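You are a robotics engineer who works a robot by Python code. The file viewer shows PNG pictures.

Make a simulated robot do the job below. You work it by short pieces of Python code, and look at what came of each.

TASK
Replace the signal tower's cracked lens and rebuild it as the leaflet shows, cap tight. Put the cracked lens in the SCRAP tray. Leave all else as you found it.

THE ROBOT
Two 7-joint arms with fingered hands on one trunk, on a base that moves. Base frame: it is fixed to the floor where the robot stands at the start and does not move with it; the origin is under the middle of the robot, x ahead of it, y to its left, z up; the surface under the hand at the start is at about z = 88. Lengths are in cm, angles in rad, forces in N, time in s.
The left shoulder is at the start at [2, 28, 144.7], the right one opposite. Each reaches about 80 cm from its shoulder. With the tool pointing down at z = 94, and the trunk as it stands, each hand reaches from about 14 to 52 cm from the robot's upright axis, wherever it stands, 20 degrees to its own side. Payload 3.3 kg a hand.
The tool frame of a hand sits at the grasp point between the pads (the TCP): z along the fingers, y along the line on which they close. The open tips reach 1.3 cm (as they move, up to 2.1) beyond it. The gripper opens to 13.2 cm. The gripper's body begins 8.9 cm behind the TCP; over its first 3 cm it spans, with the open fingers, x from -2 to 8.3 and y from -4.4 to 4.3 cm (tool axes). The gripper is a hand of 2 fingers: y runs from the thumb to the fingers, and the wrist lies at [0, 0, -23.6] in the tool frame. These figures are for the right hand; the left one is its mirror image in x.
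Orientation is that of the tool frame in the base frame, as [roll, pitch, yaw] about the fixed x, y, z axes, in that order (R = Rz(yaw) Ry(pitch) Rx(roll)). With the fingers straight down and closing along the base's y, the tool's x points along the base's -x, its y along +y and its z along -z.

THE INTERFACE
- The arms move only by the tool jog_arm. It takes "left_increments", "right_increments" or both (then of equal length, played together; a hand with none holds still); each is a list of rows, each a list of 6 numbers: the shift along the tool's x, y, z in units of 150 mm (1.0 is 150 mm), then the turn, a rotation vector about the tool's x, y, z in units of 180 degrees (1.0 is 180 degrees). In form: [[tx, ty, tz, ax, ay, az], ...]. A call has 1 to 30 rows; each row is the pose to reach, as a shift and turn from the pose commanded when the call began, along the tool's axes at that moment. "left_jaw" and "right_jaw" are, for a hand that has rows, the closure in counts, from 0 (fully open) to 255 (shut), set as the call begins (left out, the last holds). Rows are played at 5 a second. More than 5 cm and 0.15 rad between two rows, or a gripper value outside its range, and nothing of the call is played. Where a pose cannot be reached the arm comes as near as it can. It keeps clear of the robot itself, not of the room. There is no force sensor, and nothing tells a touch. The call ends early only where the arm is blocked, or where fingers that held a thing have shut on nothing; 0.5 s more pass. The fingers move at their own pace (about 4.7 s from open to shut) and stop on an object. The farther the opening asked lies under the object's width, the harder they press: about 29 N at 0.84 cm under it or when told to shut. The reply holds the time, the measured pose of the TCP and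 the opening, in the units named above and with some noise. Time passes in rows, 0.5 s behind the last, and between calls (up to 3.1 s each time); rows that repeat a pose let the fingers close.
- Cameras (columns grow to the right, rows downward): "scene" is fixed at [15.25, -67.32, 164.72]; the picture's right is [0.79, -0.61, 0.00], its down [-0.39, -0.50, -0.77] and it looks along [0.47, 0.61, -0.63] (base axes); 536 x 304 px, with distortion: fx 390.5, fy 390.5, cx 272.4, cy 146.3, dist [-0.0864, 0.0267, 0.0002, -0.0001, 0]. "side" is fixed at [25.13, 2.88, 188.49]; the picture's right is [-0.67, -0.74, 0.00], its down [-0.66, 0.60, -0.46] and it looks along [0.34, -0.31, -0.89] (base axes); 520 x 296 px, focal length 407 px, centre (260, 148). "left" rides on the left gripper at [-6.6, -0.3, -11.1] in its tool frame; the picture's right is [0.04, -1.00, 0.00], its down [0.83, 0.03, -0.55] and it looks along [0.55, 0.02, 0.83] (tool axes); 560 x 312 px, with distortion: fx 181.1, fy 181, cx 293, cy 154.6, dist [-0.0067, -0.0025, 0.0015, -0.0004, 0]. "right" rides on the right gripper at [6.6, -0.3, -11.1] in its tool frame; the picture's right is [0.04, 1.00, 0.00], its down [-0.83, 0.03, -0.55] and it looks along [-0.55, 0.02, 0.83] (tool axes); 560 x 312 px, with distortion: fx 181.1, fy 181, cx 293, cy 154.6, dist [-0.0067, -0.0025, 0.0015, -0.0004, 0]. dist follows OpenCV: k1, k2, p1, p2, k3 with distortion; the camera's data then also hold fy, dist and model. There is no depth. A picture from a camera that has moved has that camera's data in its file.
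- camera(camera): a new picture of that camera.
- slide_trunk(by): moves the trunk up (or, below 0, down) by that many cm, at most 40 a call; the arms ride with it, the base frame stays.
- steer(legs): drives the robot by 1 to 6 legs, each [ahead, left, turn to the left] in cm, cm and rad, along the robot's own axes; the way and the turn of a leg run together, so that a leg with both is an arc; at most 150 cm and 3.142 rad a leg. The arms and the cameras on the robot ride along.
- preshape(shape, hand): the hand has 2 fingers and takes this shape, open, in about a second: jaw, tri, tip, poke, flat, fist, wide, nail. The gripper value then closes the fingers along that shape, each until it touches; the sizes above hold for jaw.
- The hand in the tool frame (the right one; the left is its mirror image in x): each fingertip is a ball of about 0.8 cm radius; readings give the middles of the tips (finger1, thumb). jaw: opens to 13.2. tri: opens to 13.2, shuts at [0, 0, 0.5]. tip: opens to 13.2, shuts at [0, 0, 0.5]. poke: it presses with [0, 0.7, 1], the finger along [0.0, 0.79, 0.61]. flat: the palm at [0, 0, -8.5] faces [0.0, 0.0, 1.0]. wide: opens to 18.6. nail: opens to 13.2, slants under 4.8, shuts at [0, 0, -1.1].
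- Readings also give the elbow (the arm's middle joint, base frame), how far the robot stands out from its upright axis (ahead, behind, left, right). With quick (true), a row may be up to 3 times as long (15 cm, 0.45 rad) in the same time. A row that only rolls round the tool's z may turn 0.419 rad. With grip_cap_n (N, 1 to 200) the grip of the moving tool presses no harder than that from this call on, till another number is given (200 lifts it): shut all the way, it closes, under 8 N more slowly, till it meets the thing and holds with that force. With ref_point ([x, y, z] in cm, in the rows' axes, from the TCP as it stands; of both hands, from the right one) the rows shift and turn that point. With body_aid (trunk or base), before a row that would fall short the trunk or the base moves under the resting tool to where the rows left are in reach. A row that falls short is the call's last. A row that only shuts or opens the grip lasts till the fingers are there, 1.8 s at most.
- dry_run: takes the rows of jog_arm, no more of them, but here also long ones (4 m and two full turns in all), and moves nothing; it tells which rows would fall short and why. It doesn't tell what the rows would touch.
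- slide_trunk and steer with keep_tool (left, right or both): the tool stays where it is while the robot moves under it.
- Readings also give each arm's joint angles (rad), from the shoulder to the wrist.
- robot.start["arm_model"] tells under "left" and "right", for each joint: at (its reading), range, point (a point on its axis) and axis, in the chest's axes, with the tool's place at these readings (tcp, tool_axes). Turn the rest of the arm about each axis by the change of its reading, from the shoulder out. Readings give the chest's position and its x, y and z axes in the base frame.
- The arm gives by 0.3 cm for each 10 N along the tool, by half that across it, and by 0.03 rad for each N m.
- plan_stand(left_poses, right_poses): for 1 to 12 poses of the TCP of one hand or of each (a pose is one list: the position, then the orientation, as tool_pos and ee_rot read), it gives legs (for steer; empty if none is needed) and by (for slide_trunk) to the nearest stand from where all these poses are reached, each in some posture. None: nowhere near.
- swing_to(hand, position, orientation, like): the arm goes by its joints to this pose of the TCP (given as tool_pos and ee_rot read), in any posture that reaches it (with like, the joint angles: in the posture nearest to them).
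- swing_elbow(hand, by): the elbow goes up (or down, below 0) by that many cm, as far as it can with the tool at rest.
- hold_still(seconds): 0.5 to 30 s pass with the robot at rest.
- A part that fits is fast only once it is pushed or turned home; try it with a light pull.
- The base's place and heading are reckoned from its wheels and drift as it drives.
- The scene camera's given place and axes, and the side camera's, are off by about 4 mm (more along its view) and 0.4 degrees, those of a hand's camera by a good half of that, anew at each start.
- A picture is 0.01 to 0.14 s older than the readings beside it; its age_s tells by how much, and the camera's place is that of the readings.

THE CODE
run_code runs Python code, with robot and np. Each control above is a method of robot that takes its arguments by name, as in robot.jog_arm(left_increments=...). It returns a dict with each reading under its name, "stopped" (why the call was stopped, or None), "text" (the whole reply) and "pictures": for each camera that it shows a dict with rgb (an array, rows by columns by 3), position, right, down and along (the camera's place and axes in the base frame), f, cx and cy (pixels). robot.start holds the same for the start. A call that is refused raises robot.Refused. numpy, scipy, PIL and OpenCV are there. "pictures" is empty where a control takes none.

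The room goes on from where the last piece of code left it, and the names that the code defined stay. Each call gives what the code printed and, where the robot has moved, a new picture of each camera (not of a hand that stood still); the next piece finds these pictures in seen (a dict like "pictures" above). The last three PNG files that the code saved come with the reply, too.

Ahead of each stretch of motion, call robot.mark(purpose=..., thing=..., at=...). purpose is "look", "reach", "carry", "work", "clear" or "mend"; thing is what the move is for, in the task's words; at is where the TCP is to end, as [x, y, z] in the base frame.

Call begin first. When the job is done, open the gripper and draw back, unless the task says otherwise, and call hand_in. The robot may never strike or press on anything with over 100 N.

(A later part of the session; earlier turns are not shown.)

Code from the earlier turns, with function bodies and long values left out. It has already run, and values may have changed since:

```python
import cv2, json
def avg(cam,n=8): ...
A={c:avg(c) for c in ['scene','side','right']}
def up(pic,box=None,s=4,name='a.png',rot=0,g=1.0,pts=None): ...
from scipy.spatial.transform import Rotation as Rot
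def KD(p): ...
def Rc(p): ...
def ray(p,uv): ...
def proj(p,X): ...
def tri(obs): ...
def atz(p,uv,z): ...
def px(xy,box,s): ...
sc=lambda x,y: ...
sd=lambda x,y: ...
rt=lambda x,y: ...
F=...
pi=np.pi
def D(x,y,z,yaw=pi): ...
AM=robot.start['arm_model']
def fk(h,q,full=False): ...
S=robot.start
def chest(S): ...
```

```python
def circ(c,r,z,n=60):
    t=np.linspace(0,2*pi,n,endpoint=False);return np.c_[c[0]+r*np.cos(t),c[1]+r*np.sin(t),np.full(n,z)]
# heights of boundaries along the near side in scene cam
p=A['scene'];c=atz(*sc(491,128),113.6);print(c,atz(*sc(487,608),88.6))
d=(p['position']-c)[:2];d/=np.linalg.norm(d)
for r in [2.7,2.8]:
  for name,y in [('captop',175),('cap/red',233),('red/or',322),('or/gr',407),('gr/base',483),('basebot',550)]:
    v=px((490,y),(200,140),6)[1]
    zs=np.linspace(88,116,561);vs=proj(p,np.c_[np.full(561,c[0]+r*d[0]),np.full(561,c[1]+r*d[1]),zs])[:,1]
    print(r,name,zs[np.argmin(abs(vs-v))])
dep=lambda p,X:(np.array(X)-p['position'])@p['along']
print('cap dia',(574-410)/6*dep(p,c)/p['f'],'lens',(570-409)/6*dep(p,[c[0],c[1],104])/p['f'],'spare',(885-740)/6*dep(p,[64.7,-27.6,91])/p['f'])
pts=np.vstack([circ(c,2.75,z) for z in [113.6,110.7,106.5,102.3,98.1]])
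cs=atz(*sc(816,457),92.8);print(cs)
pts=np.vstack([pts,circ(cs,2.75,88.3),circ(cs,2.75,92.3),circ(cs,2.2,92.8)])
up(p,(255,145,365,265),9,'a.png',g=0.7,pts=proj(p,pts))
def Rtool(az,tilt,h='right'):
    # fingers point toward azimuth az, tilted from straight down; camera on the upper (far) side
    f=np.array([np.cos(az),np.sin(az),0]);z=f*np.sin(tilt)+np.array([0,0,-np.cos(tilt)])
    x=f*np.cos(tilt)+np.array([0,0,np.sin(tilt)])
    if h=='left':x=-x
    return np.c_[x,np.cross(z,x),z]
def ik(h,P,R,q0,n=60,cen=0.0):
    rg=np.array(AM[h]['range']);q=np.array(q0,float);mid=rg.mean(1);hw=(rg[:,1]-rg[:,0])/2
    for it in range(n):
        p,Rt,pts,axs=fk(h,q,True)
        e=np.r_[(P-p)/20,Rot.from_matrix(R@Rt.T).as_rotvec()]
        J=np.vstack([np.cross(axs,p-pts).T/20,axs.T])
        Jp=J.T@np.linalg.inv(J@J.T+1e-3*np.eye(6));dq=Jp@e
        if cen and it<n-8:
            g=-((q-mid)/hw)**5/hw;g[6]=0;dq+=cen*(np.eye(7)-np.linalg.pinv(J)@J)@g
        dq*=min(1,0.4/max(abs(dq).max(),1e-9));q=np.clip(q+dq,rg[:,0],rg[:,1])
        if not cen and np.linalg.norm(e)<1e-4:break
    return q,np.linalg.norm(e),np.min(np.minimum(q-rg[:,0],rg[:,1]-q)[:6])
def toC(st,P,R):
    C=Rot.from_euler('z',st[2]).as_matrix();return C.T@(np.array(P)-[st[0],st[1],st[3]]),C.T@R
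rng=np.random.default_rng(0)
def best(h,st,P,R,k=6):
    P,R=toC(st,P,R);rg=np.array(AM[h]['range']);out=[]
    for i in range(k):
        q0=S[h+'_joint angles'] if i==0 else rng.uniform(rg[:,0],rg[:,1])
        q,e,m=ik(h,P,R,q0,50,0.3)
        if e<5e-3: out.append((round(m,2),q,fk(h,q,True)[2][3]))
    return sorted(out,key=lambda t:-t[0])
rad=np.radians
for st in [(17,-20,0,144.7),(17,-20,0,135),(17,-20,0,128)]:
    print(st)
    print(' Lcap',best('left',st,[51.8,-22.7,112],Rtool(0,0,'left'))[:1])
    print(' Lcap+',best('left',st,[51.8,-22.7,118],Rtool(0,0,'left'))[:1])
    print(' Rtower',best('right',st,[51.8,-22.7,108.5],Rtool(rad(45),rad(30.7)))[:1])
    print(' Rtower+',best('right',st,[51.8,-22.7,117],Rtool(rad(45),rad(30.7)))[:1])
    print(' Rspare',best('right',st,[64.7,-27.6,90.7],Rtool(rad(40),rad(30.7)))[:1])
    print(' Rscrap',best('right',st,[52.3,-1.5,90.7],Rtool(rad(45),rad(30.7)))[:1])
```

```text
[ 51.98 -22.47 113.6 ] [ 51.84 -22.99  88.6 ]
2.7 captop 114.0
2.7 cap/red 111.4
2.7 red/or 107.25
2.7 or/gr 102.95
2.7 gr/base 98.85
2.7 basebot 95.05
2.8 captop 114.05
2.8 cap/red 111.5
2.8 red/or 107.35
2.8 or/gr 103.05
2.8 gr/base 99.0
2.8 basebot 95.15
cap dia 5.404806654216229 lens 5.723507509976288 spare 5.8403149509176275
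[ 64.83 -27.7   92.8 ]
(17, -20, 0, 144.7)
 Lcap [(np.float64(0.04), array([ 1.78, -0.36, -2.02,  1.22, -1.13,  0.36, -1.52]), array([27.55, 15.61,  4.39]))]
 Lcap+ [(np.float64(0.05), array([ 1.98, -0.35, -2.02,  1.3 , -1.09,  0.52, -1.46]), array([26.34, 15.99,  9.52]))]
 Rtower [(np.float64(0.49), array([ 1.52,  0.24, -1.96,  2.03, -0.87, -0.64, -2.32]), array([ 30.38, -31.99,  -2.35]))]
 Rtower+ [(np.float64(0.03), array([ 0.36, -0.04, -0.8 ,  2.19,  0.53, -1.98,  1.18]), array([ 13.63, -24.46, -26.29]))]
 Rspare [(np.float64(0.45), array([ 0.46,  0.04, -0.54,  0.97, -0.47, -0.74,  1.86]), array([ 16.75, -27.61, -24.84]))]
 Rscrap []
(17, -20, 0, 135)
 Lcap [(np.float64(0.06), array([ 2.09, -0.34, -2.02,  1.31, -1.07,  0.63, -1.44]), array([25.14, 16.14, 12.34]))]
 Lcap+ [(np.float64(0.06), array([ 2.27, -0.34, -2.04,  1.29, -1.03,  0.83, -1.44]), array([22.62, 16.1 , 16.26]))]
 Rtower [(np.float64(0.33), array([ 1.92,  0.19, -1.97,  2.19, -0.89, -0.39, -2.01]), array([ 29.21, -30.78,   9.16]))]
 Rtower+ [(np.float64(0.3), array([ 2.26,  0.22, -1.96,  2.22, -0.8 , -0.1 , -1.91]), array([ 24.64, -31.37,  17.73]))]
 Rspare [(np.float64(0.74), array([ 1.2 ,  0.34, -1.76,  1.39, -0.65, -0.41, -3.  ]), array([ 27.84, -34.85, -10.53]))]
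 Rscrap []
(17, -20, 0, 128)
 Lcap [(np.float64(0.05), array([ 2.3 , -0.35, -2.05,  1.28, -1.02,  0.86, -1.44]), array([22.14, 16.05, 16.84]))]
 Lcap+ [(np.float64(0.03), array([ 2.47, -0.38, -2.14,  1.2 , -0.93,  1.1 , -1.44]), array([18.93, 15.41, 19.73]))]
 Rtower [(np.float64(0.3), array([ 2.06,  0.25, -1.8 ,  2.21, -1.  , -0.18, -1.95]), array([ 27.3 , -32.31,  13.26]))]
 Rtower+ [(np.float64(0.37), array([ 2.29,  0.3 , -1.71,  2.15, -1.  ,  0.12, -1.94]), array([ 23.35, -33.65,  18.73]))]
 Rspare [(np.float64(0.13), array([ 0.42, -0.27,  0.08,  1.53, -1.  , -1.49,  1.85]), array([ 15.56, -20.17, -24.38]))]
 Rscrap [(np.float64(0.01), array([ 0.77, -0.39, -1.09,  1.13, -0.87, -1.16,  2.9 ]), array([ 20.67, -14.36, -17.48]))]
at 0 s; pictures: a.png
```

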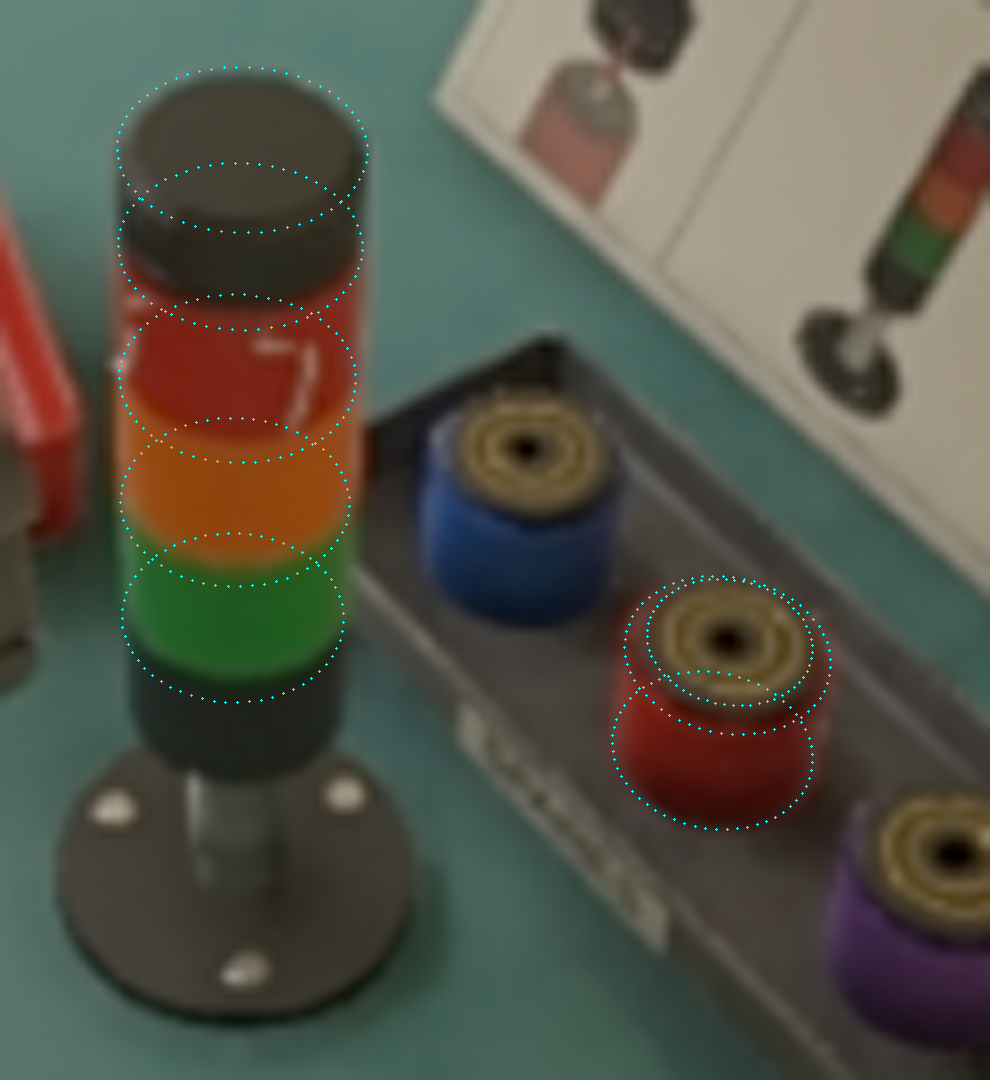

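```python
def sweep(h,st,P,R):
    b=best(h,st,P,R,8)
    if not b: return []
    Pc,Rc_=toC(st,P,R);rg=np.array(AM[h]['range']);old=AM[h]['range'][6];AM[h]['range'][6]=[-9,9];out=[]
    for sg in (1,-1):
        q=b[0][1].copy();prev=None;seq=[]
        for i in range(60):
            p,Rt,pts,axs=fk(h,q,True);J=np.vstack([np.cross(axs,p-pts).T/20,axs.T]);n=np.linalg.svd(J)[2][-1]
            if prev is None:n=n*sg*np.sign(n[2])
            elif n@prev<0:n=-n
            prev=n;q2,e,m=ik(h,Pc,Rc_,q+0.15*n,15)
            if e>2e-3 or m<=0:break
            q=q2;C=Rot.from_euler('z',st[2]).as_matrix()
            seq.append((m,q,fk(h,q,True)[2]@C.T+[st[0],st[1],st[3]]))
        out=seq[::-1] if sg==1 else out+seq
    AM[h]['range'][6]=old
    return out
def show(n,h,st,P,R):
    o=sweep(h,st,P,R);print(' ',n,len(o))
    if o:
        for i in sorted({0,int(np.argmax([t[0] for t in o])),len(o)-1}): print('     m%.2f'%o[i][0],o[i][1],'elb',o[i][2][3])
for st in [(16,-13,0,144.7),(16,-13,0,135)]:
    print(st)
    show('Rcap','right',st,[51.8,-22.7,112.5],Rtool(0,0))
    show('Rcap+','right',st,[51.8,-22.7,118],Rtool(0,0))
    show('Rcapdown','right',st,[47,-40,89.7],Rtool(0,0))
    show('Rspare','right',st,[64.7,-27.6,90.7],Rtool(rad(50),rad(30.7)))
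    show('Rtower','right',st,[51.8,-22.7,109.5],Rtool(rad(80),rad(30.7)))
    show('Rtower+','right',st,[51.8,-22.7,117],Rtool(rad(80),rad(30.7)))
    show('Ltower','left',st,[51.8,-22.7,109.5],Rtool(rad(-55),rad(35),'left'))
    show('Ltower+','left',st,[51.8,-22.7,117],Rtool(rad(-55),rad(35),'left'))
    show('Lscrap','left',st,[52.3,-1.2,90.7],Rtool(rad(-20),rad(35),'left'))
```

```text
(16, -13, 0, 144.7)
  Rcap 10
     m0.06 [ 1.63  0.13 -1.74  1.62 -1.4   0.06 -1.66] elb [ 46.74 -41.85 146.31]
     m0.40 [ 1.92  0.03 -2.17  1.71 -0.95  0.27 -1.49] elb [ 45.51 -39.37 153.32]
     m0.02 [ 2.14 -0.17 -2.55  1.76 -0.44  0.39 -1.27] elb [ 42.74 -34.26 158.22]
  Rcap+ 10
     m0.02 [ 1.77  0.14 -1.71  1.66 -1.44  0.19 -1.62] elb [ 46.22 -42.07 150.47]
     m0.44 [ 2.06  0.06 -2.12  1.75 -0.97  0.39 -1.46] elb [ 43.98 -39.99 157.36]
     m0.07 [ 2.29 -0.13 -2.5   1.81 -0.45  0.51 -1.26] elb [ 40.55 -35.28 162.07]
  Rcapdown 27
     m0.04 [ 0.18  0.1   0.12  1.37 -1.43 -1.5   2.87] elb [ 25.54 -43.92 116.89]
     m0.41 [ 0.07  0.01  0.18  1.5  -0.96 -1.58  2.35] elb [ 22.47 -41.46 116.02]
     m0.01 [ 0.18 -0.12 -0.15  1.36  1.46 -1.48  0.28] elb [ 25.57 -36.81 117.  ]
  Rspare 36
     m0.02 [ 0.5  -0.39  0.63  0.98  0.12 -1.09  0.09] elb [ 32.75 -31.38 121.68]
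     m0.75 [ 0.94  0.35 -1.6   0.92 -0.5  -0.07  2.66] elb [ 40.36 -48.18 128.11]
     m0.04 [ 1.24  0.2  -2.53  0.98  0.01  0.07  3.4 ] elb [ 44.1  -45.03 133.35]
  Rtower 16
     m0.00 [ 0.85  0.52 -0.86  1.84 -1.46 -0.34  2.71] elb [ 38.52 -53.41 128.87]
     m0.59 [ 1.44  0.65 -1.79  1.92 -0.79 -0.1   2.93] elb [ 42.16 -56.1  141.09]
     m0.09 [ 1.86  0.42 -2.48  1.95 -0.21 -0.02  3.14] elb [ 44.36 -50.99 150.47]
  Rtower+ 0
  Ltower 40
     m0.00 [ 0.16 -0.4  -0.76  1.69  0.6  -1.46 -5.5 ] elb [ 23.91   2.13 119.4 ]
     m0.39 [ 1.22 -0.01 -1.58  1.63 -0.99 -0.66 -2.76] elb [ 44.93  12.2  134.94]
     m0.05 [ 1.88 -0.35 -2.4   1.71 -0.31 -0.35 -2.11] elb [ 43.64   3.6  150.92]
  Ltower+ 15
     m0.04 [ 1.21 -0.07 -1.23  1.68 -1.42 -0.7  -2.62] elb [ 44.93  10.55 135.61]
     m0.36 [ 1.57 -0.04 -1.66  1.75 -1.04 -0.45 -2.41] elb [ 46.51  11.19 144.5 ]
     m0.00 [ 2.23 -0.4  -2.42  1.83 -0.17 -0.21 -1.91] elb [ 39.47   2.23 159.05]
  Lscrap 30
     m0.03 [-0.25 -0.37 -0.06  1.62  0.15 -0.81  0.94] elb [ 13.75   4.53 117.81]
     m0.89 [ 0.53  0.49 -1.54  1.62  0.04 -0.93  2.78] elb [ 31.37  26.5  121.53]
     m0.01 [ 1.23  0.12 -2.55  1.62 -0.14 -0.9   4.  ] elb [ 44.15  17.29 132.75]
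(16, -13, 0, 135)
  Rcap 11
     m0.02 [ 1.9   0.14 -1.7   1.67 -1.45  0.32 -1.61] elb [ 45.32 -42.07 144.24]
     m0.45 [ 2.18  0.06 -2.12  1.76 -0.97  0.51 -1.46] elb [ 42.3  -40.18 150.72]
     m0.01 [ 2.44 -0.15 -2.55  1.82 -0.32  0.62 -1.21] elb [ 37.7  -34.66 155.47]
  Rcap+ 10
     m0.07 [ 2.1   0.13 -1.77  1.65 -1.4   0.51 -1.63] elb [ 43.09 -41.71 149.38]
     m0.47 [ 2.31  0.07 -2.09  1.73 -1.    0.66 -1.49] elb [ 40.02 -40.36 153.88]
     m0.05 [ 2.56 -0.12 -2.52  1.79 -0.34  0.78 -1.23] elb [ 35.14 -35.71 157.97]
  Rcapdown 11
     m0.02 [ 1.02  0.71 -1.42  1.8  -1.45 -0.44 -2.11] elb [ 38.2  -57.62 123.13]
     m0.42 [ 1.43  0.65 -2.06  1.86 -1.04 -0.26 -1.97] elb [ 41.83 -56.38 130.52]
     m0.01 [ 1.7   0.44 -2.55  1.9  -0.65 -0.15 -1.81] elb [ 44.65 -51.67 136.39]
  Rspare 39
     m0.00 [ 0.4  -0.4   0.37  1.41  0.07 -1.44  0.35] elb [ 30.69 -30.43 111.14]
     m0.81 [ 1.16  0.53 -1.66  1.35 -0.66 -0.19  2.92] elb [ 41.84 -53.05 124.47]
     m0.08 [ 1.55  0.34 -2.48  1.41 -0.14 -0.03  3.43] elb [ 45.56 -48.7  132.41]
  Rtower 0
  Rtower+ 0
  Ltower 15
     m0.02 [ 1.3  -0.08 -1.24  1.7  -1.45 -0.63 -2.54] elb [ 45.58  10.36 128.33]
     m0.35 [ 1.65 -0.05 -1.66  1.78 -1.05 -0.39 -2.35] elb [ 46.4   11.07 137.3 ]
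     m0.00 [ 2.31 -0.4  -2.41  1.85 -0.14 -0.17 -1.87] elb [ 38.18   2.32 151.22]
  Ltower+ 15
     m0.03 [ 1.61 -0.08 -1.27  1.74 -1.44 -0.37 -2.36] elb [ 46.31  10.36 136.99]
     m0.36 [ 1.88 -0.04 -1.6   1.8  -1.08 -0.19 -2.23] elb [ 45.13  11.28 143.92]
     m0.03 [ 2.58 -0.37 -2.41  1.87 -0.01  0.02 -1.77] elb [ 33.27   2.98 156.42]
  Lscrap 36
     m0.08 [-0.24 -0.32 -0.34  1.97  0.66 -1.12 -5.6 ] elb [ 13.78   5.06 107.9 ]
     m0.55 [ 0.97  0.53 -1.72  1.97 -0.67 -1.1  -2.63] elb [ 39.28  27.47 119.72]
     m0.06 [ 1.54  0.09 -2.51  1.98 -0.5  -0.94 -1.87] elb [ 46.63  16.18 132.07]
at 0 s; pictures: none, as the robot has not moved
```

```python
st=(17,-13,0,134.7)
Rz=lambda a:Rot.from_euler('z',a).as_matrix()
RL=Rtool(rad(-55),rad(35),'left')@Rz(pi)
show('Rspare','right',st,[64.7,-27.6,90.7],Rtool(rad(80),rad(30.7)))
show('Rtower','right',st,[51.8,-22.7,109.5],Rtool(rad(120),rad(30.7)))
show('Rtower+','right',st,[51.8,-22.7,117],Rtool(rad(120),rad(30.7)))
show('Rcapdown','right',st,[51,-41,89.7],Rtool(rad(180),0))
show('Rabove','right',st,[51.8,-22.7,121],Rtool(rad(115),0))
show('Ltower','left',st,[51.8,-22.7,109.5],RL)
show('Lwait','left',st,[42,-6,115],RL)
show('Lscrap','left',st,[52.3,-1.2,90.7],Rz(rad(33))@RL)
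up(A['left'],(255,0,335,30),12,'a.png',2,0.7)
```

```text
Rspare 67
     m0.11 [ 1.27 -0.29  1.79  0.7   1.32 -0.48 -1.88] elb [ 45.78 -35.07 125.82]
     m0.74 [ 1.27  0.42 -1.81  1.04 -0.73  0.31  2.44] elb [ 44.84 -50.18 126.18]
     m0.02 [ 1.52  0.29 -2.55  1.15 -0.05  0.45  3.  ] elb [ 46.74 -47.7  131.3 ]
  Rtower 13
     m0.05 [ 1.51  0.47 -1.39  1.58 -1.41  0.39  2.21] elb [ 45.76 -51.41 133.72]
     m0.58 [ 1.84  0.47 -1.95  1.68 -0.88  0.6   2.41] elb [ 45.03 -51.51 141.08]
     m0.02 [ 2.13  0.28 -2.55  1.75 -0.17  0.71  2.72] elb [ 43.82 -47.15 148.11]
  Rtower+ 13
     m0.02 [ 1.71  0.46 -1.41  1.58 -1.45  0.56  2.28] elb [ 45.48 -51.27 139.26]
     m0.57 [ 2.03  0.47 -1.96  1.7  -0.9   0.77  2.5 ] elb [ 43.31 -51.52 146.1 ]
     m0.04 [ 2.32  0.3  -2.53  1.76 -0.16  0.87  2.82] elb [ 40.88 -47.7  152.42]
  Rcapdown 11
     m0.03 [ 1.06  0.69 -1.4   1.66 -1.43 -0.4   0.91] elb [ 39.88 -57.2  123.45]
     m0.42 [ 1.45  0.64 -2.05  1.74 -1.04 -0.18  1.07] elb [ 43.05 -56.15 130.61]
     m0.02 [ 1.71  0.45 -2.54  1.79 -0.65 -0.05  1.25] elb [ 45.57 -51.86 136.25]
  Rabove 0
  Ltower 14
     m0.06 [ 1.37 -0.07 -1.32  1.76 -1.41 -0.58  0.7 ] elb [ 46.97  10.45 129.81]
     m0.34 [ 1.66 -0.06 -1.65  1.81 -1.08 -0.41  0.84] elb [ 47.35  10.82 137.21]
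     m0.00 [ 2.34 -0.4  -2.38  1.88 -0.16 -0.18  1.29] elb [ 38.72   2.21 151.41]
  Lwait 0
  Lscrap 37
     m0.04 [-0.28 -0.37 -0.31  2.01  0.64 -1.14 -2.54] elb [ 13.82   4.04 108.16]
     m0.51 [ 0.92  0.56 -1.67  2.01 -0.65 -1.11  0.43] elb [ 39.28  28.32 118.75]
     m0.01 [ 1.57  0.07 -2.55  2.02 -0.45 -0.96  1.26] elb [ 47.7   15.7  132.42]
at 0 s; pictures: a.png
```

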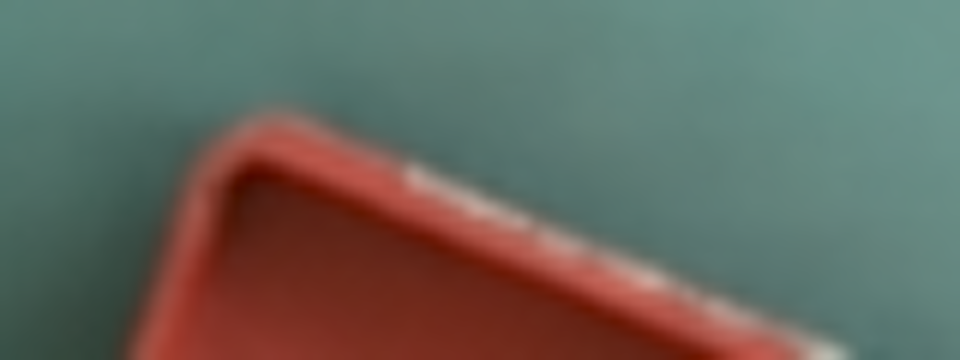

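```python
for P_,az,t in [([47,-2,115],-65,35),([49,-2,115],-70,35),([46,-4,113],-60,30),([48,-3,112],-65,35)]:
    show('Lwait %s'%P_,'left',st,P_,Rtool(rad(az),rad(t),'left')@Rz(pi))
for az in (110,115,120,125):
  for z in (112.5,121):
    print(az,z,ik('right',*toC(st,[51.8,-22.7,z],Rtool(rad(az),0)),[2.3,0.1,-2.1,1.75,-1,0.66,2.8],60,0.3))
CMD={}
def meas(h,s=None):
    s=s or S;return np.array(s[h+'_tool_pos'],float),Rot.from_euler('xyz',s[h+'_ee_rot']).as_matrix()
def rep(r,hs=('left','right')):
    global S
    S=r;print('t',r['clock'],'stopped',r['stopped'])
    for h in hs:
        print(h,r[h+'_tool_pos'],r[h+'_ee_rot'],'w',r[h+'_width'],'q',r[h+'_joint angles'],'elb',r[h+'_elbow'])
        if h in CMD:
            p,R=meas(h);print('   meas-cmd',p-CMD[h][0],'deg',np.degrees(Rot.from_matrix(R@CMD[h][1].T).as_rotvec()))
def rows_of(h,poses):
    p0,R0=CMD[h] if h in CMD else meas(h)
    return [list(map(float,np.r_[R0.T@(np.array(p)-p0)/15,Rot.from_matrix(R0.T@R).as_rotvec()/pi])) for p,R in poses]
def cur(h): return CMD[h] if h in CMD else meas(h)
def line(a,b,n,ease=True):
    rv=Rot.from_matrix(a[1].T@b[1]).as_rotvec();out=[]
    for i in range(1,n+1):
        s=i/n
        if ease:s=0.5*s+0.5*(3*s*s-2*s**3)
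        out.append((np.array(a[0])*(1-s)+np.array(b[0],float)*s,a[1]@Rot.from_rotvec(rv*s).as_matrix()))
    return out
def jog(left=None,right=None,dry=False,**kw):
    a={}
    if left:a['left_increments']=rows_of('left',left)
    if right:a['right_increments']=rows_of('right',right)
    if dry: print(robot.dry_run(**a)['text']);return
    r=robot.jog_arm(**a,**kw)
    for h,ps in (('left',left),('right',right)):
        if ps:
            CMD[h]=(np.array(ps[-1][0],float),ps[-1][1])
    rep(r,[h for h,ps in (('left',left),('right',right)) if ps])
    if r['stopped']:
        print(r['text'])
        for h,ps in (('left',left),('right',right)):
            if ps: CMD.pop(h)
    return r
jaw=lambda w:int(round(255*(1-w/13.2)))
```

```text
Lwait [47, -2, 115] 5
     m0.01 [-1.09  2.38  1.26  2.5  -0.81 -0.12  0.61] elb [ 39.29  33.38 144.67]
     m0.02 [-0.75  2.55  0.77  2.5  -0.39 -0.13  0.58] elb [ 37.21  29.96 151.84]
  Lwait [49, -2, 115] 15
     m0.04 [ 1.37  0.71 -0.99  2.37 -1.43 -0.02  0.4 ] elb [ 41.95  32.55 131.57]
     m0.14 [ 1.51  0.77 -1.2   2.37 -1.27 -0.02  0.4 ] elb [ 41.34  33.62 134.45]
     m0.05 [ 2.43  0.54 -2.51  2.38 -0.24 -0.    0.43] elb [ 37.1   28.89 152.82]
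  Lwait [46, -4, 113] 13
     m0.00 [ 1.61  0.54 -1.31  2.51 -1.4  -0.17  0.93] elb [ 44.93  27.79 136.56]
     m0.02 [ 2.49  0.24 -2.5   2.49 -0.21 -0.22  0.85] elb [ 37.78  20.54 156.15]
  Lwait [48, -3, 112] 15
     m0.03 [ 1.31  0.67 -1.07  2.44 -1.43 -0.2   0.55] elb [ 42.51  31.33 129.87]
     m0.08 [ 2.3   0.49 -2.46  2.44 -0.28 -0.22  0.52] elb [ 39.67  27.52 150.86]
     m0.02 [ 2.35  0.44 -2.54  2.44 -0.18 -0.22  0.52] elb [ 39.38  26.15 152.17]
110 112.5 (array([ 2.14,  0.1 , -2.02,  1.8 , -1.06,  0.47,  2.91]), np.float64(1.2754541254471255e-15), np.float64(0.40451968666323657))
110 121 (array([ 2.37,  0.09, -2.02,  1.73, -1.08,  0.73,  2.85]), np.float64(1.9136131337937534e-15), np.float64(0.3901330099375444))
115 112.5 (array([ 2.14,  0.1 , -2.02,  1.8 , -1.06,  0.47,  2.82]), np.float64(1.0938384727592806e-15), np.float64(0.4045461410833755))
115 121 (array([ 2.37,  0.09, -2.02,  1.73, -1.08,  0.73,  2.77]), np.float64(1.5232756201540077e-15), np.float64(0.39014424042012963))
120 112.5 (array([ 2.14,  0.1 , -2.02,  1.8 , -1.06,  0.47,  2.74]), np.float64(5.076514376579525e-16), np.float64(0.40457329393822494))
120 121 (array([ 2.37,  0.09, -2.02,  1.73, -1.08,  0.73,  2.68]), np.float64(9.131855003836698e-16), np.float64(0.3901559539195185))
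125 112.5 (array([ 2.14,  0.1 , -2.02,  1.8 , -1.06,  0.47,  2.65]), np.float64(1.8211592673385067e-15), np.float64(0.404601185152351))
125 121 (array([ 2.37,  0.09, -2.02,  1.73, -1.08,  0.73,  2.59]), np.float64(2.0745932860209393e-15), np.float64(0.39016820442123423))
at 0 s; pictures: none, as the robot has not moved
```

```python
robot.mark(purpose='reach',thing='signal tower',at=[47.3,-48.1,131.7])
r=robot.steer(legs=[[16.5,-13,0]]);rep(r);print(r['text'])
```

```text
t 2.4 stopped None
left [51.16, -13.64, 125.36] [3.14, -0.003, -3.141] w 13.2 q [2.033, -0.215, -1.728, 1.358, -1.414, 0.496, -1.564] elb [43.66, 5.94, 156.64]
right [47.12, -47.98, 131.7] [3.138, -0.005, 3.139] w 13.2 q [-0.356, 2.403, 0.627, 2.14, -1.173, 0.682, 1.127] elb [28.28, -59.24, 165.52]
clock: 2.4
left_tool_pos: [51.16, -13.64, 125.36]
left_ee_rot: [3.14, -0.003, -3.141]
left_width: 13.2
left_shape: jaw
left_fingertips: [[0.02, 7.43, 0.55], [-0.02, -7.51, 0.55]]
left_joint angles: [2.033, -0.215, -1.728, 1.358, -1.414, 0.496, -1.564]
left_elbow: [43.66, 5.94, 156.64]
right_tool_pos: [47.12, -47.98, 131.7]
right_ee_rot: [3.138, -0.005, 3.139]
right_width: 13.2
right_shape: jaw
right_fingertips: [[-0.04, 7.36, 0.44], [0.01, -7.39, 0.56]]
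right_joint angles: [-0.356, 2.403, 0.627, 2.14, -1.173, 0.682, 1.127]
right_elbow: [28.28, -59.24, 165.52]
trunk travel left (down, up): [-72.8, 3.3]
robot x, y, heading: [16.29, -12.81, -0.003]
stands out: [44.0, 30.0, 33.9, 54.1]
chest position: [16.96, -13.17, 144.53]
chest axes: [[1.0, -0.0005, -0.0038], [0.0005, 1.0, 0.0023], [0.0038, -0.0023, 1.0]]
at 2 s; pictures: scene, right, left, side
```

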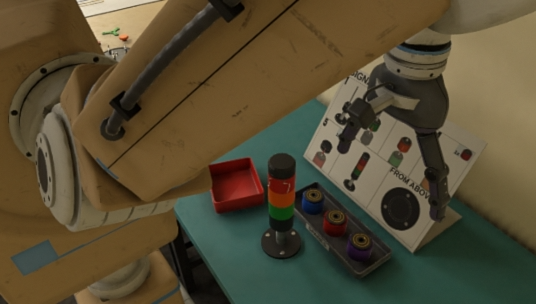

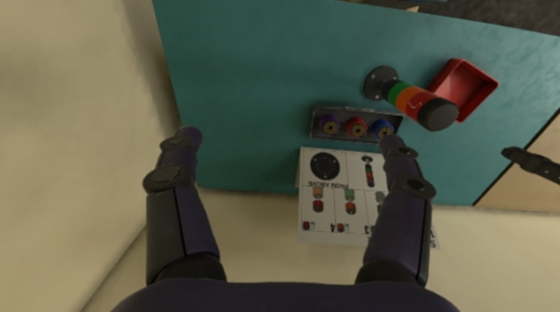

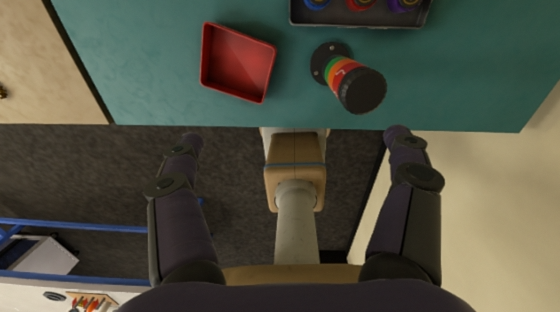

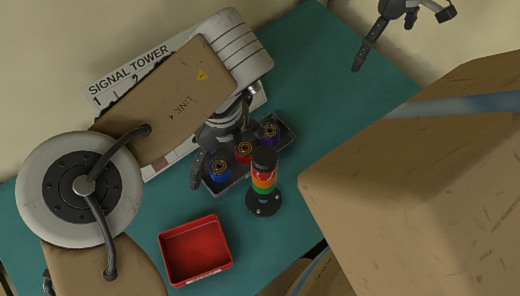

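```python
def avg(cam,n=6):
    ps=[robot.camera(camera=cam)['pictures'][cam] for i in range(n)]
    p=dict(ps[-1]); p['rgb']=np.mean([q['rgb'].astype(float) for q in ps],0)
    for k in ('position','right','down','along'): p[k]=np.mean([q[k] for q in ps],0)
    p['sd']=np.std([q['position'] for q in ps],0)
    return p
B={c:avg(c) for c in ['scene','side','right','left']}
print(B['left']['sd'],B['right']['sd'],B['left']['position'],B['right']['position'])
up(B['left'],(280,0,440,125),8,'a.png',g=0.7)
up(B['right'],(300,50,505,150),6,'b.png',g=0.7)
up(B['side'],(150,200,250,296),10,'c.png',g=0.7)
```

```text
[0. 0. 0.] [0. 0. 0.] [ 57.75 -14.07 136.45] [ 40.5  -48.53 142.84]
at 2 s; pictures: a.png, b.png, c.png
```

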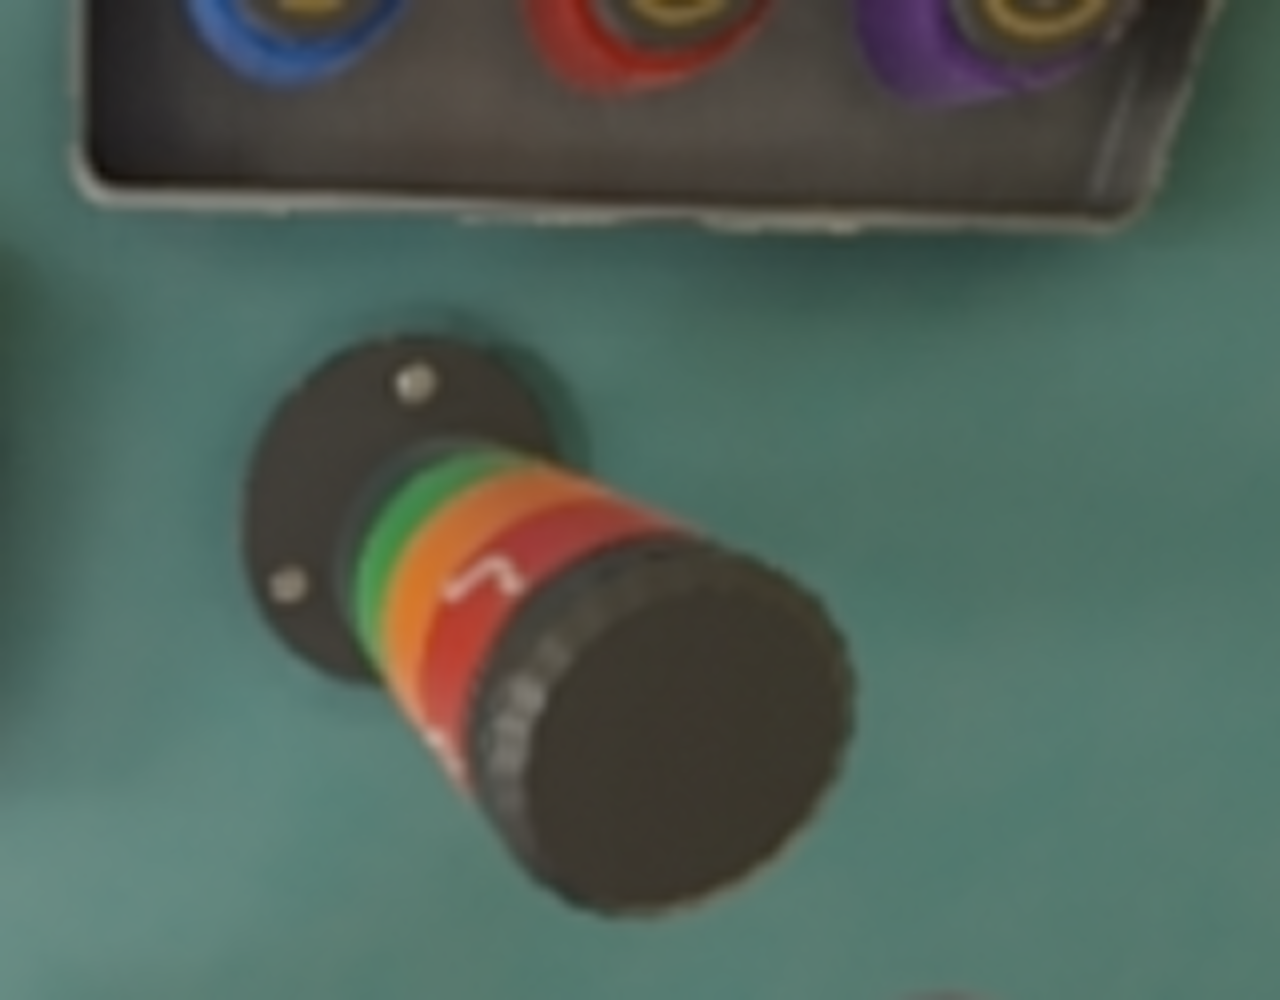

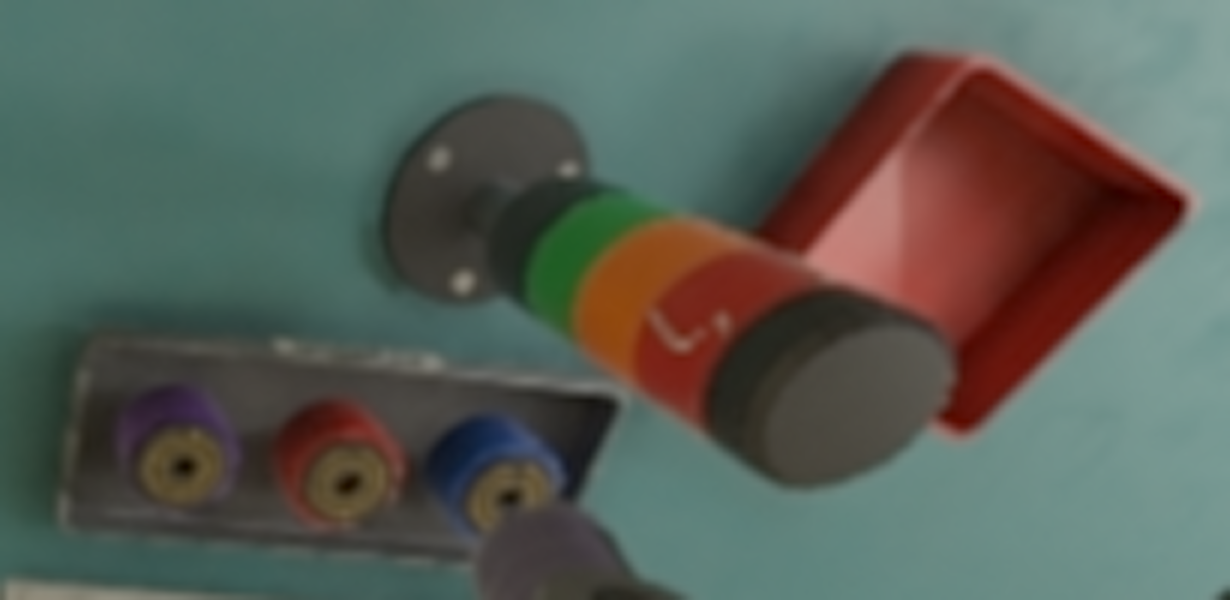

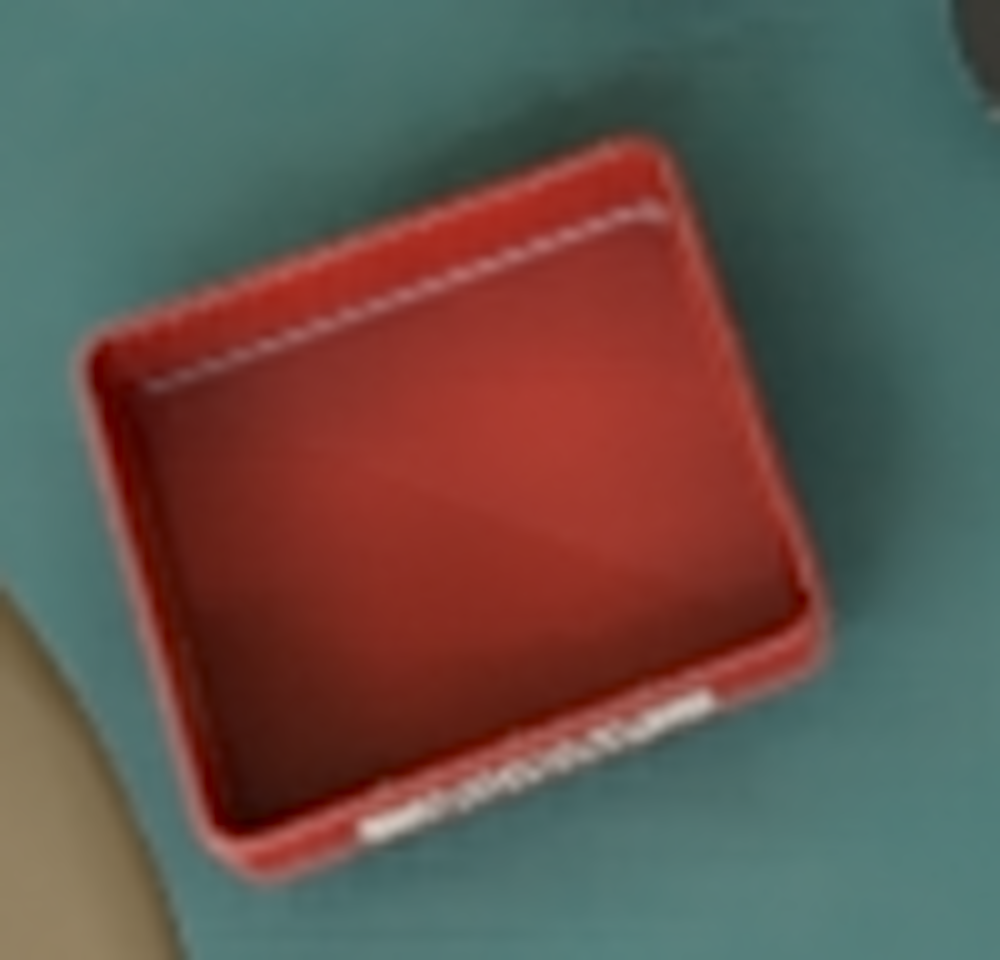

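```python
print(seen['right']['position'],seen['left']['position'], r['pictures'].keys())
l2=lambda x,y:(B['left'],px((x,y),(280,0),8))
r2=lambda x,y:(B['right'],px((x,y),(300,50),6))
s2=lambda x,y:(B['side'],px((x,y),(150,200),10))
for k,v in {'s3':[l2(415,382),r2(463,281)],'s2':[l2(288,584),r2(568,170)],'cap':[l2(685,738),r2(858,402)],
 'red':[r2(348,483),rt(355,497)],'red2':[r2(348,483),sd(520,382)],'capAB':[rt(603,600),r2(858,402)],'s1':[rt(418,195),r2(438,158)]}.items(): print(k,*tri(v))
print(atz(*r2(348,483),92.8),atz(*r2(858,402),113.8),atz(*l2(685,738),113.8))
for a,b in [((80,350),(203.5,21.5)),((655,135),(277,46.5)),((825,610),(262,103)),((215,848),(199.5,83.5))]:
    print('tray',*tri([s2(*a),(B['left'],np.array(b))]))
RLw=Rtool(rad(-85),rad(35),'left')@Rz(pi)
Lw=line(cur('left'),([53,-1.5,126],RLw),16)
jog(left=Lw,dry=True)
st0=(16.9,-13.2,0,144.5)
qg=ik('right',*toC(st0,[51.8,-22.7,131],Rtool(rad(115),0)),[2.3,0.1,-2.1,1.75,-1,0.66,2.8],60,0.3)[0];print(qg)
q0=np.array(S['right_joint angles'])
for s in np.linspace(0,1,9):
    p_,R_,pts,_=fk('right',q0*(1-s)+qg*s,True);o=np.array([16.9,-13.2,144.5]);print(p_+o,R_[:,2],pts[3]+o)
```

```text
[ 40.5  -48.53 142.84] [ 57.75 -14.07 136.45] dict_keys([])
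s3 [ 54.74 -22.68  88.15] [array([-0.41,  0.88]), array([-0.42,  0.54])]
s2 [ 49.4  -19.16  88.  ] [array([-0.42,  0.93]), array([-0.63,  0.7 ])]
cap [ 51.17 -22.54 113.65] [array([-1.58,  2.61]), array([-1.79,  1.56])]
red [ 63.86 -27.5   92.53] [array([0.21, 0.2 ]), array([-0.18, -0.22])]
red2 [ 64.22 -27.67  92.87] [array([-0.26,  1.73]), array([1.13, 1.66])]
capAB [ 50.69 -22.78 114.05] [array([0.14, 0.18]), array([-0.22, -0.24])]
s1 [ 48.89 -25.66  88.81] [array([-0.21, -0.22]), array([0.23, 0.21])]
[ 63.67 -27.7   92.8 ] [ 50.82 -22.5  113.8 ] [ 51.52 -22.62 113.8 ]
tray [60.7   3.03 93.84] [array([0.47, 0.12]), array([-0.58, -0.53])]
tray [ 55.88 -10.52  93.15] [array([ 0.56, -0.1 ]), array([-0.63, -0.36])]
tray [44.36 -6.01 93.67] [array([ 0.13, -0.03]), array([-0.14, -0.05])]
tray [49.49  7.46 93.81] [array([0.36, 0.03]), array([-0.38, -0.22])]
every row is in reach
left fingertips at the last pose, as now bent (base frame): [[45.4, -2.3, 125.7], [60.3, -1.0, 125.7]]
[ 2.37  0.09 -2.03  1.71 -1.08  0.74  2.76]
[ 46.78 -47.77 131.92] [ 0. -0. -1.] [ 28.42 -59.29 165.14]
[ 46.89 -52.23 132.94] [ 0.15  0.25 -0.96] [ 21.34 -65.44 160.4 ]
[ 47.72 -51.43 131.49] [ 0.25  0.52 -0.82] [ 18.8  -69.16 152.41]
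[ 49.9  -45.46 130.45] [ 0.22  0.74 -0.63] [ 21.82 -70.01 144.7 ]
[ 51.42 -36.15 131.36] [ 0.06  0.87 -0.49] [ 28.98 -67.95 140.66]
[ 50.44 -26.61 132.91] [-0.16  0.85 -0.49] [ 37.13 -63.31 142.04]
[ 47.98 -20.06 132.7 ] [-0.31  0.68 -0.66] [ 42.81 -56.72 148.28]
[ 47.61 -18.68 130.73] [-0.26  0.38 -0.89] [ 43.75 -48.98 156.94]
[ 51.8 -22.7 131. ] [ 0.  0. -1.] [ 39.6  -40.86 164.86]
at 2 s; pictures: scene, side
```

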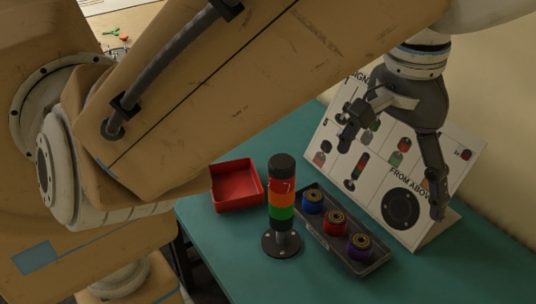

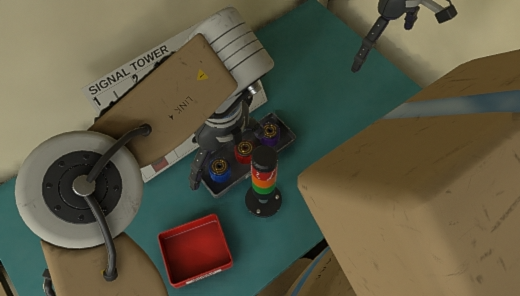

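```python
robot.mark(purpose='reach',thing='cracked lens',at=[53,-1.5,126])
r=jog(left=Lw,left_jaw=jaw(9.0))
if not r['stopped']:
    Rcap=Rtool(rad(113),0)
    robot.mark(purpose='reach',thing='cap',at=[51.2,-22.6,131])
    try:
        r=robot.swing_to(hand='right',position=[51.2,-22.6,131],orientation=list(Rot.from_matrix(Rcap).as_euler('xyz')),like=list(map(float,qg)))
        CMD['right']=(np.array([51.2,-22.6,131]),Rcap);rep(r);print(r['text'])
    except robot.Refused as e: print('refused',e)
```

```text
t 6.6 stopped None
left [52.75, -1.46, 126.19] [3.137, -0.614, -1.483] w 8.95 q [1.703, 0.785, -1.454, 2.047, -1.094, 0.278, -0.084] elb [40.69, 33.57, 148.09]
   meas-cmd [-0.25  0.04  0.19] deg [-0.2   0.2  -0.12]
refused it found no way there; nothing moved
at 7 s; pictures: scene, left, side
```

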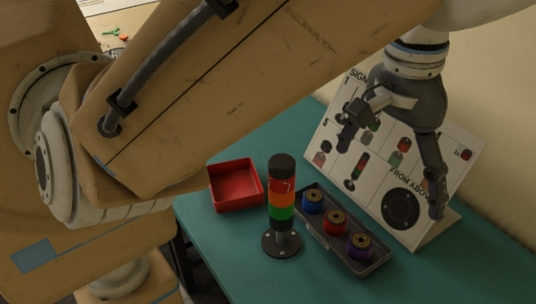

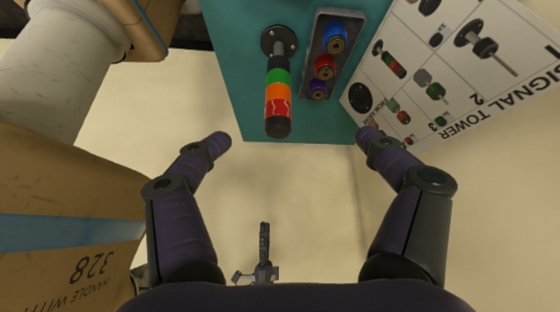

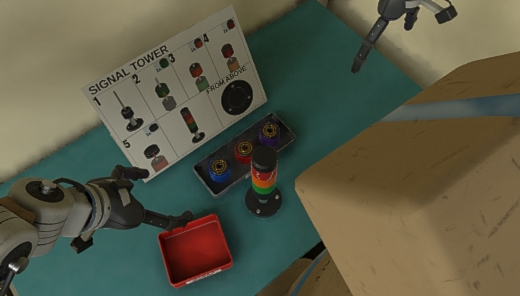

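```python
print(S['text'])
for z in (131,122,112):
    print('--',z);jog(right=line(cur('right'),([51.2,-22.6,z],Rcap),14),dry=True)
print('--');jog(right=line(cur('right'),([51.2,-22.6,122],Rtool(pi,0)),14),dry=True)
C_={c:avg(c) for c in ['left','side']}
up(C_['left'],(230,0,560,200),4,'a.png',2,0.7)
up(C_['side'],(60,140,220,260),7,'b.png',0,0.7)
```

```text
clock: 6.6
left_tool_pos: [52.75, -1.46, 126.19]
left_ee_rot: [3.137, -0.614, -1.483]
left_width: 8.95
left_shape: jaw
left_fingertips: [[0.01, 5.34, 0.49], [-0.02, -5.4, 0.29]]
left_joint angles: [1.703, 0.785, -1.454, 2.047, -1.094, 0.278, -0.084]
left_elbow: [40.69, 33.57, 148.09]
right_tool_pos: [46.95, -47.84, 131.7]
right_ee_rot: [3.14, -0.003, 3.141]
right_width: 13.2
right_shape: jaw
right_fingertips: [[-0.04, 7.36, 0.44], [0.01, -7.39, 0.56]]
right_joint angles: [-0.354, 2.4, 0.623, 2.14, -1.175, 0.681, 1.122]
right_elbow: [28.32, -59.35, 164.85]
left joints allow a turn about the tool's z of: [2.967, -3.142]
trunk travel left (down, up): [-72.8, 3.3]
robot x, y, heading: [16.27, -12.8, -0.003]
stands out: [43.9, 29.9, 52.9, 53.9]
chest position: [16.69, -13.01, 144.62]
chest axes: [[1.0, -0.0005, -0.0032], [0.0005, 1.0, 0.0003], [0.0032, -0.0003, 1.0]]
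-- 131
right hand would fall short: row 7, 8, 9, 10, 11, 12, 13, 14 (row 7: joint 2, 5 at its end (1 is at the shoulder); short by 0.8 cm and 0.035 rad; another posture of the arm reaches the last pose; with body_aid the robot looks for a place from which the rows are in reach)
right fingertips at the last pose, as now bent (base frame): [[57.9, -19.8, 130.6], [44.3, -25.5, 130.6]]
-- 122
right hand would fall short: row 8, 9, 10, 11, 12, 13, 14 (row 8: joint 2, 5 at its end (1 is at the shoulder); short by 2.6 cm and 0.105 rad; another posture of the arm reaches the last pose; with body_aid the robot looks for a place from which the rows are in reach)
right fingertips at the last pose, as now bent (base frame): [[58.0, -19.7, 121.6], [44.3, -25.5, 121.6]]
-- 112
right hand would fall short: row 8, 9, 10, 11, 12, 13, 14 (row 8: joint 1, 2 at its end (1 is at the shoulder); short by 2.8 cm and 0.087 rad; another posture of the arm reaches the last pose; with body_aid the robot looks for a place from which the rows are in reach)
right fingertips at the last pose, as now bent (base frame): [[58.0, -19.7, 111.6], [44.4, -25.5, 111.6]]
--
right hand would fall short: row 8, 9, 10, 11, 12, 13, 14 (row 8: joint 2, 5 at its end (1 is at the shoulder); short by 2.6 cm and 0.0 rad; another posture of the arm reaches the last pose; with body_aid the robot looks for a place from which the rows are in reach)
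right fingertips at the last pose, as now bent (base frame): [[51.1, -15.2, 121.6], [51.1, -30.0, 121.6]]
at 7 s; pictures: scene, side, a.png, b.png
```

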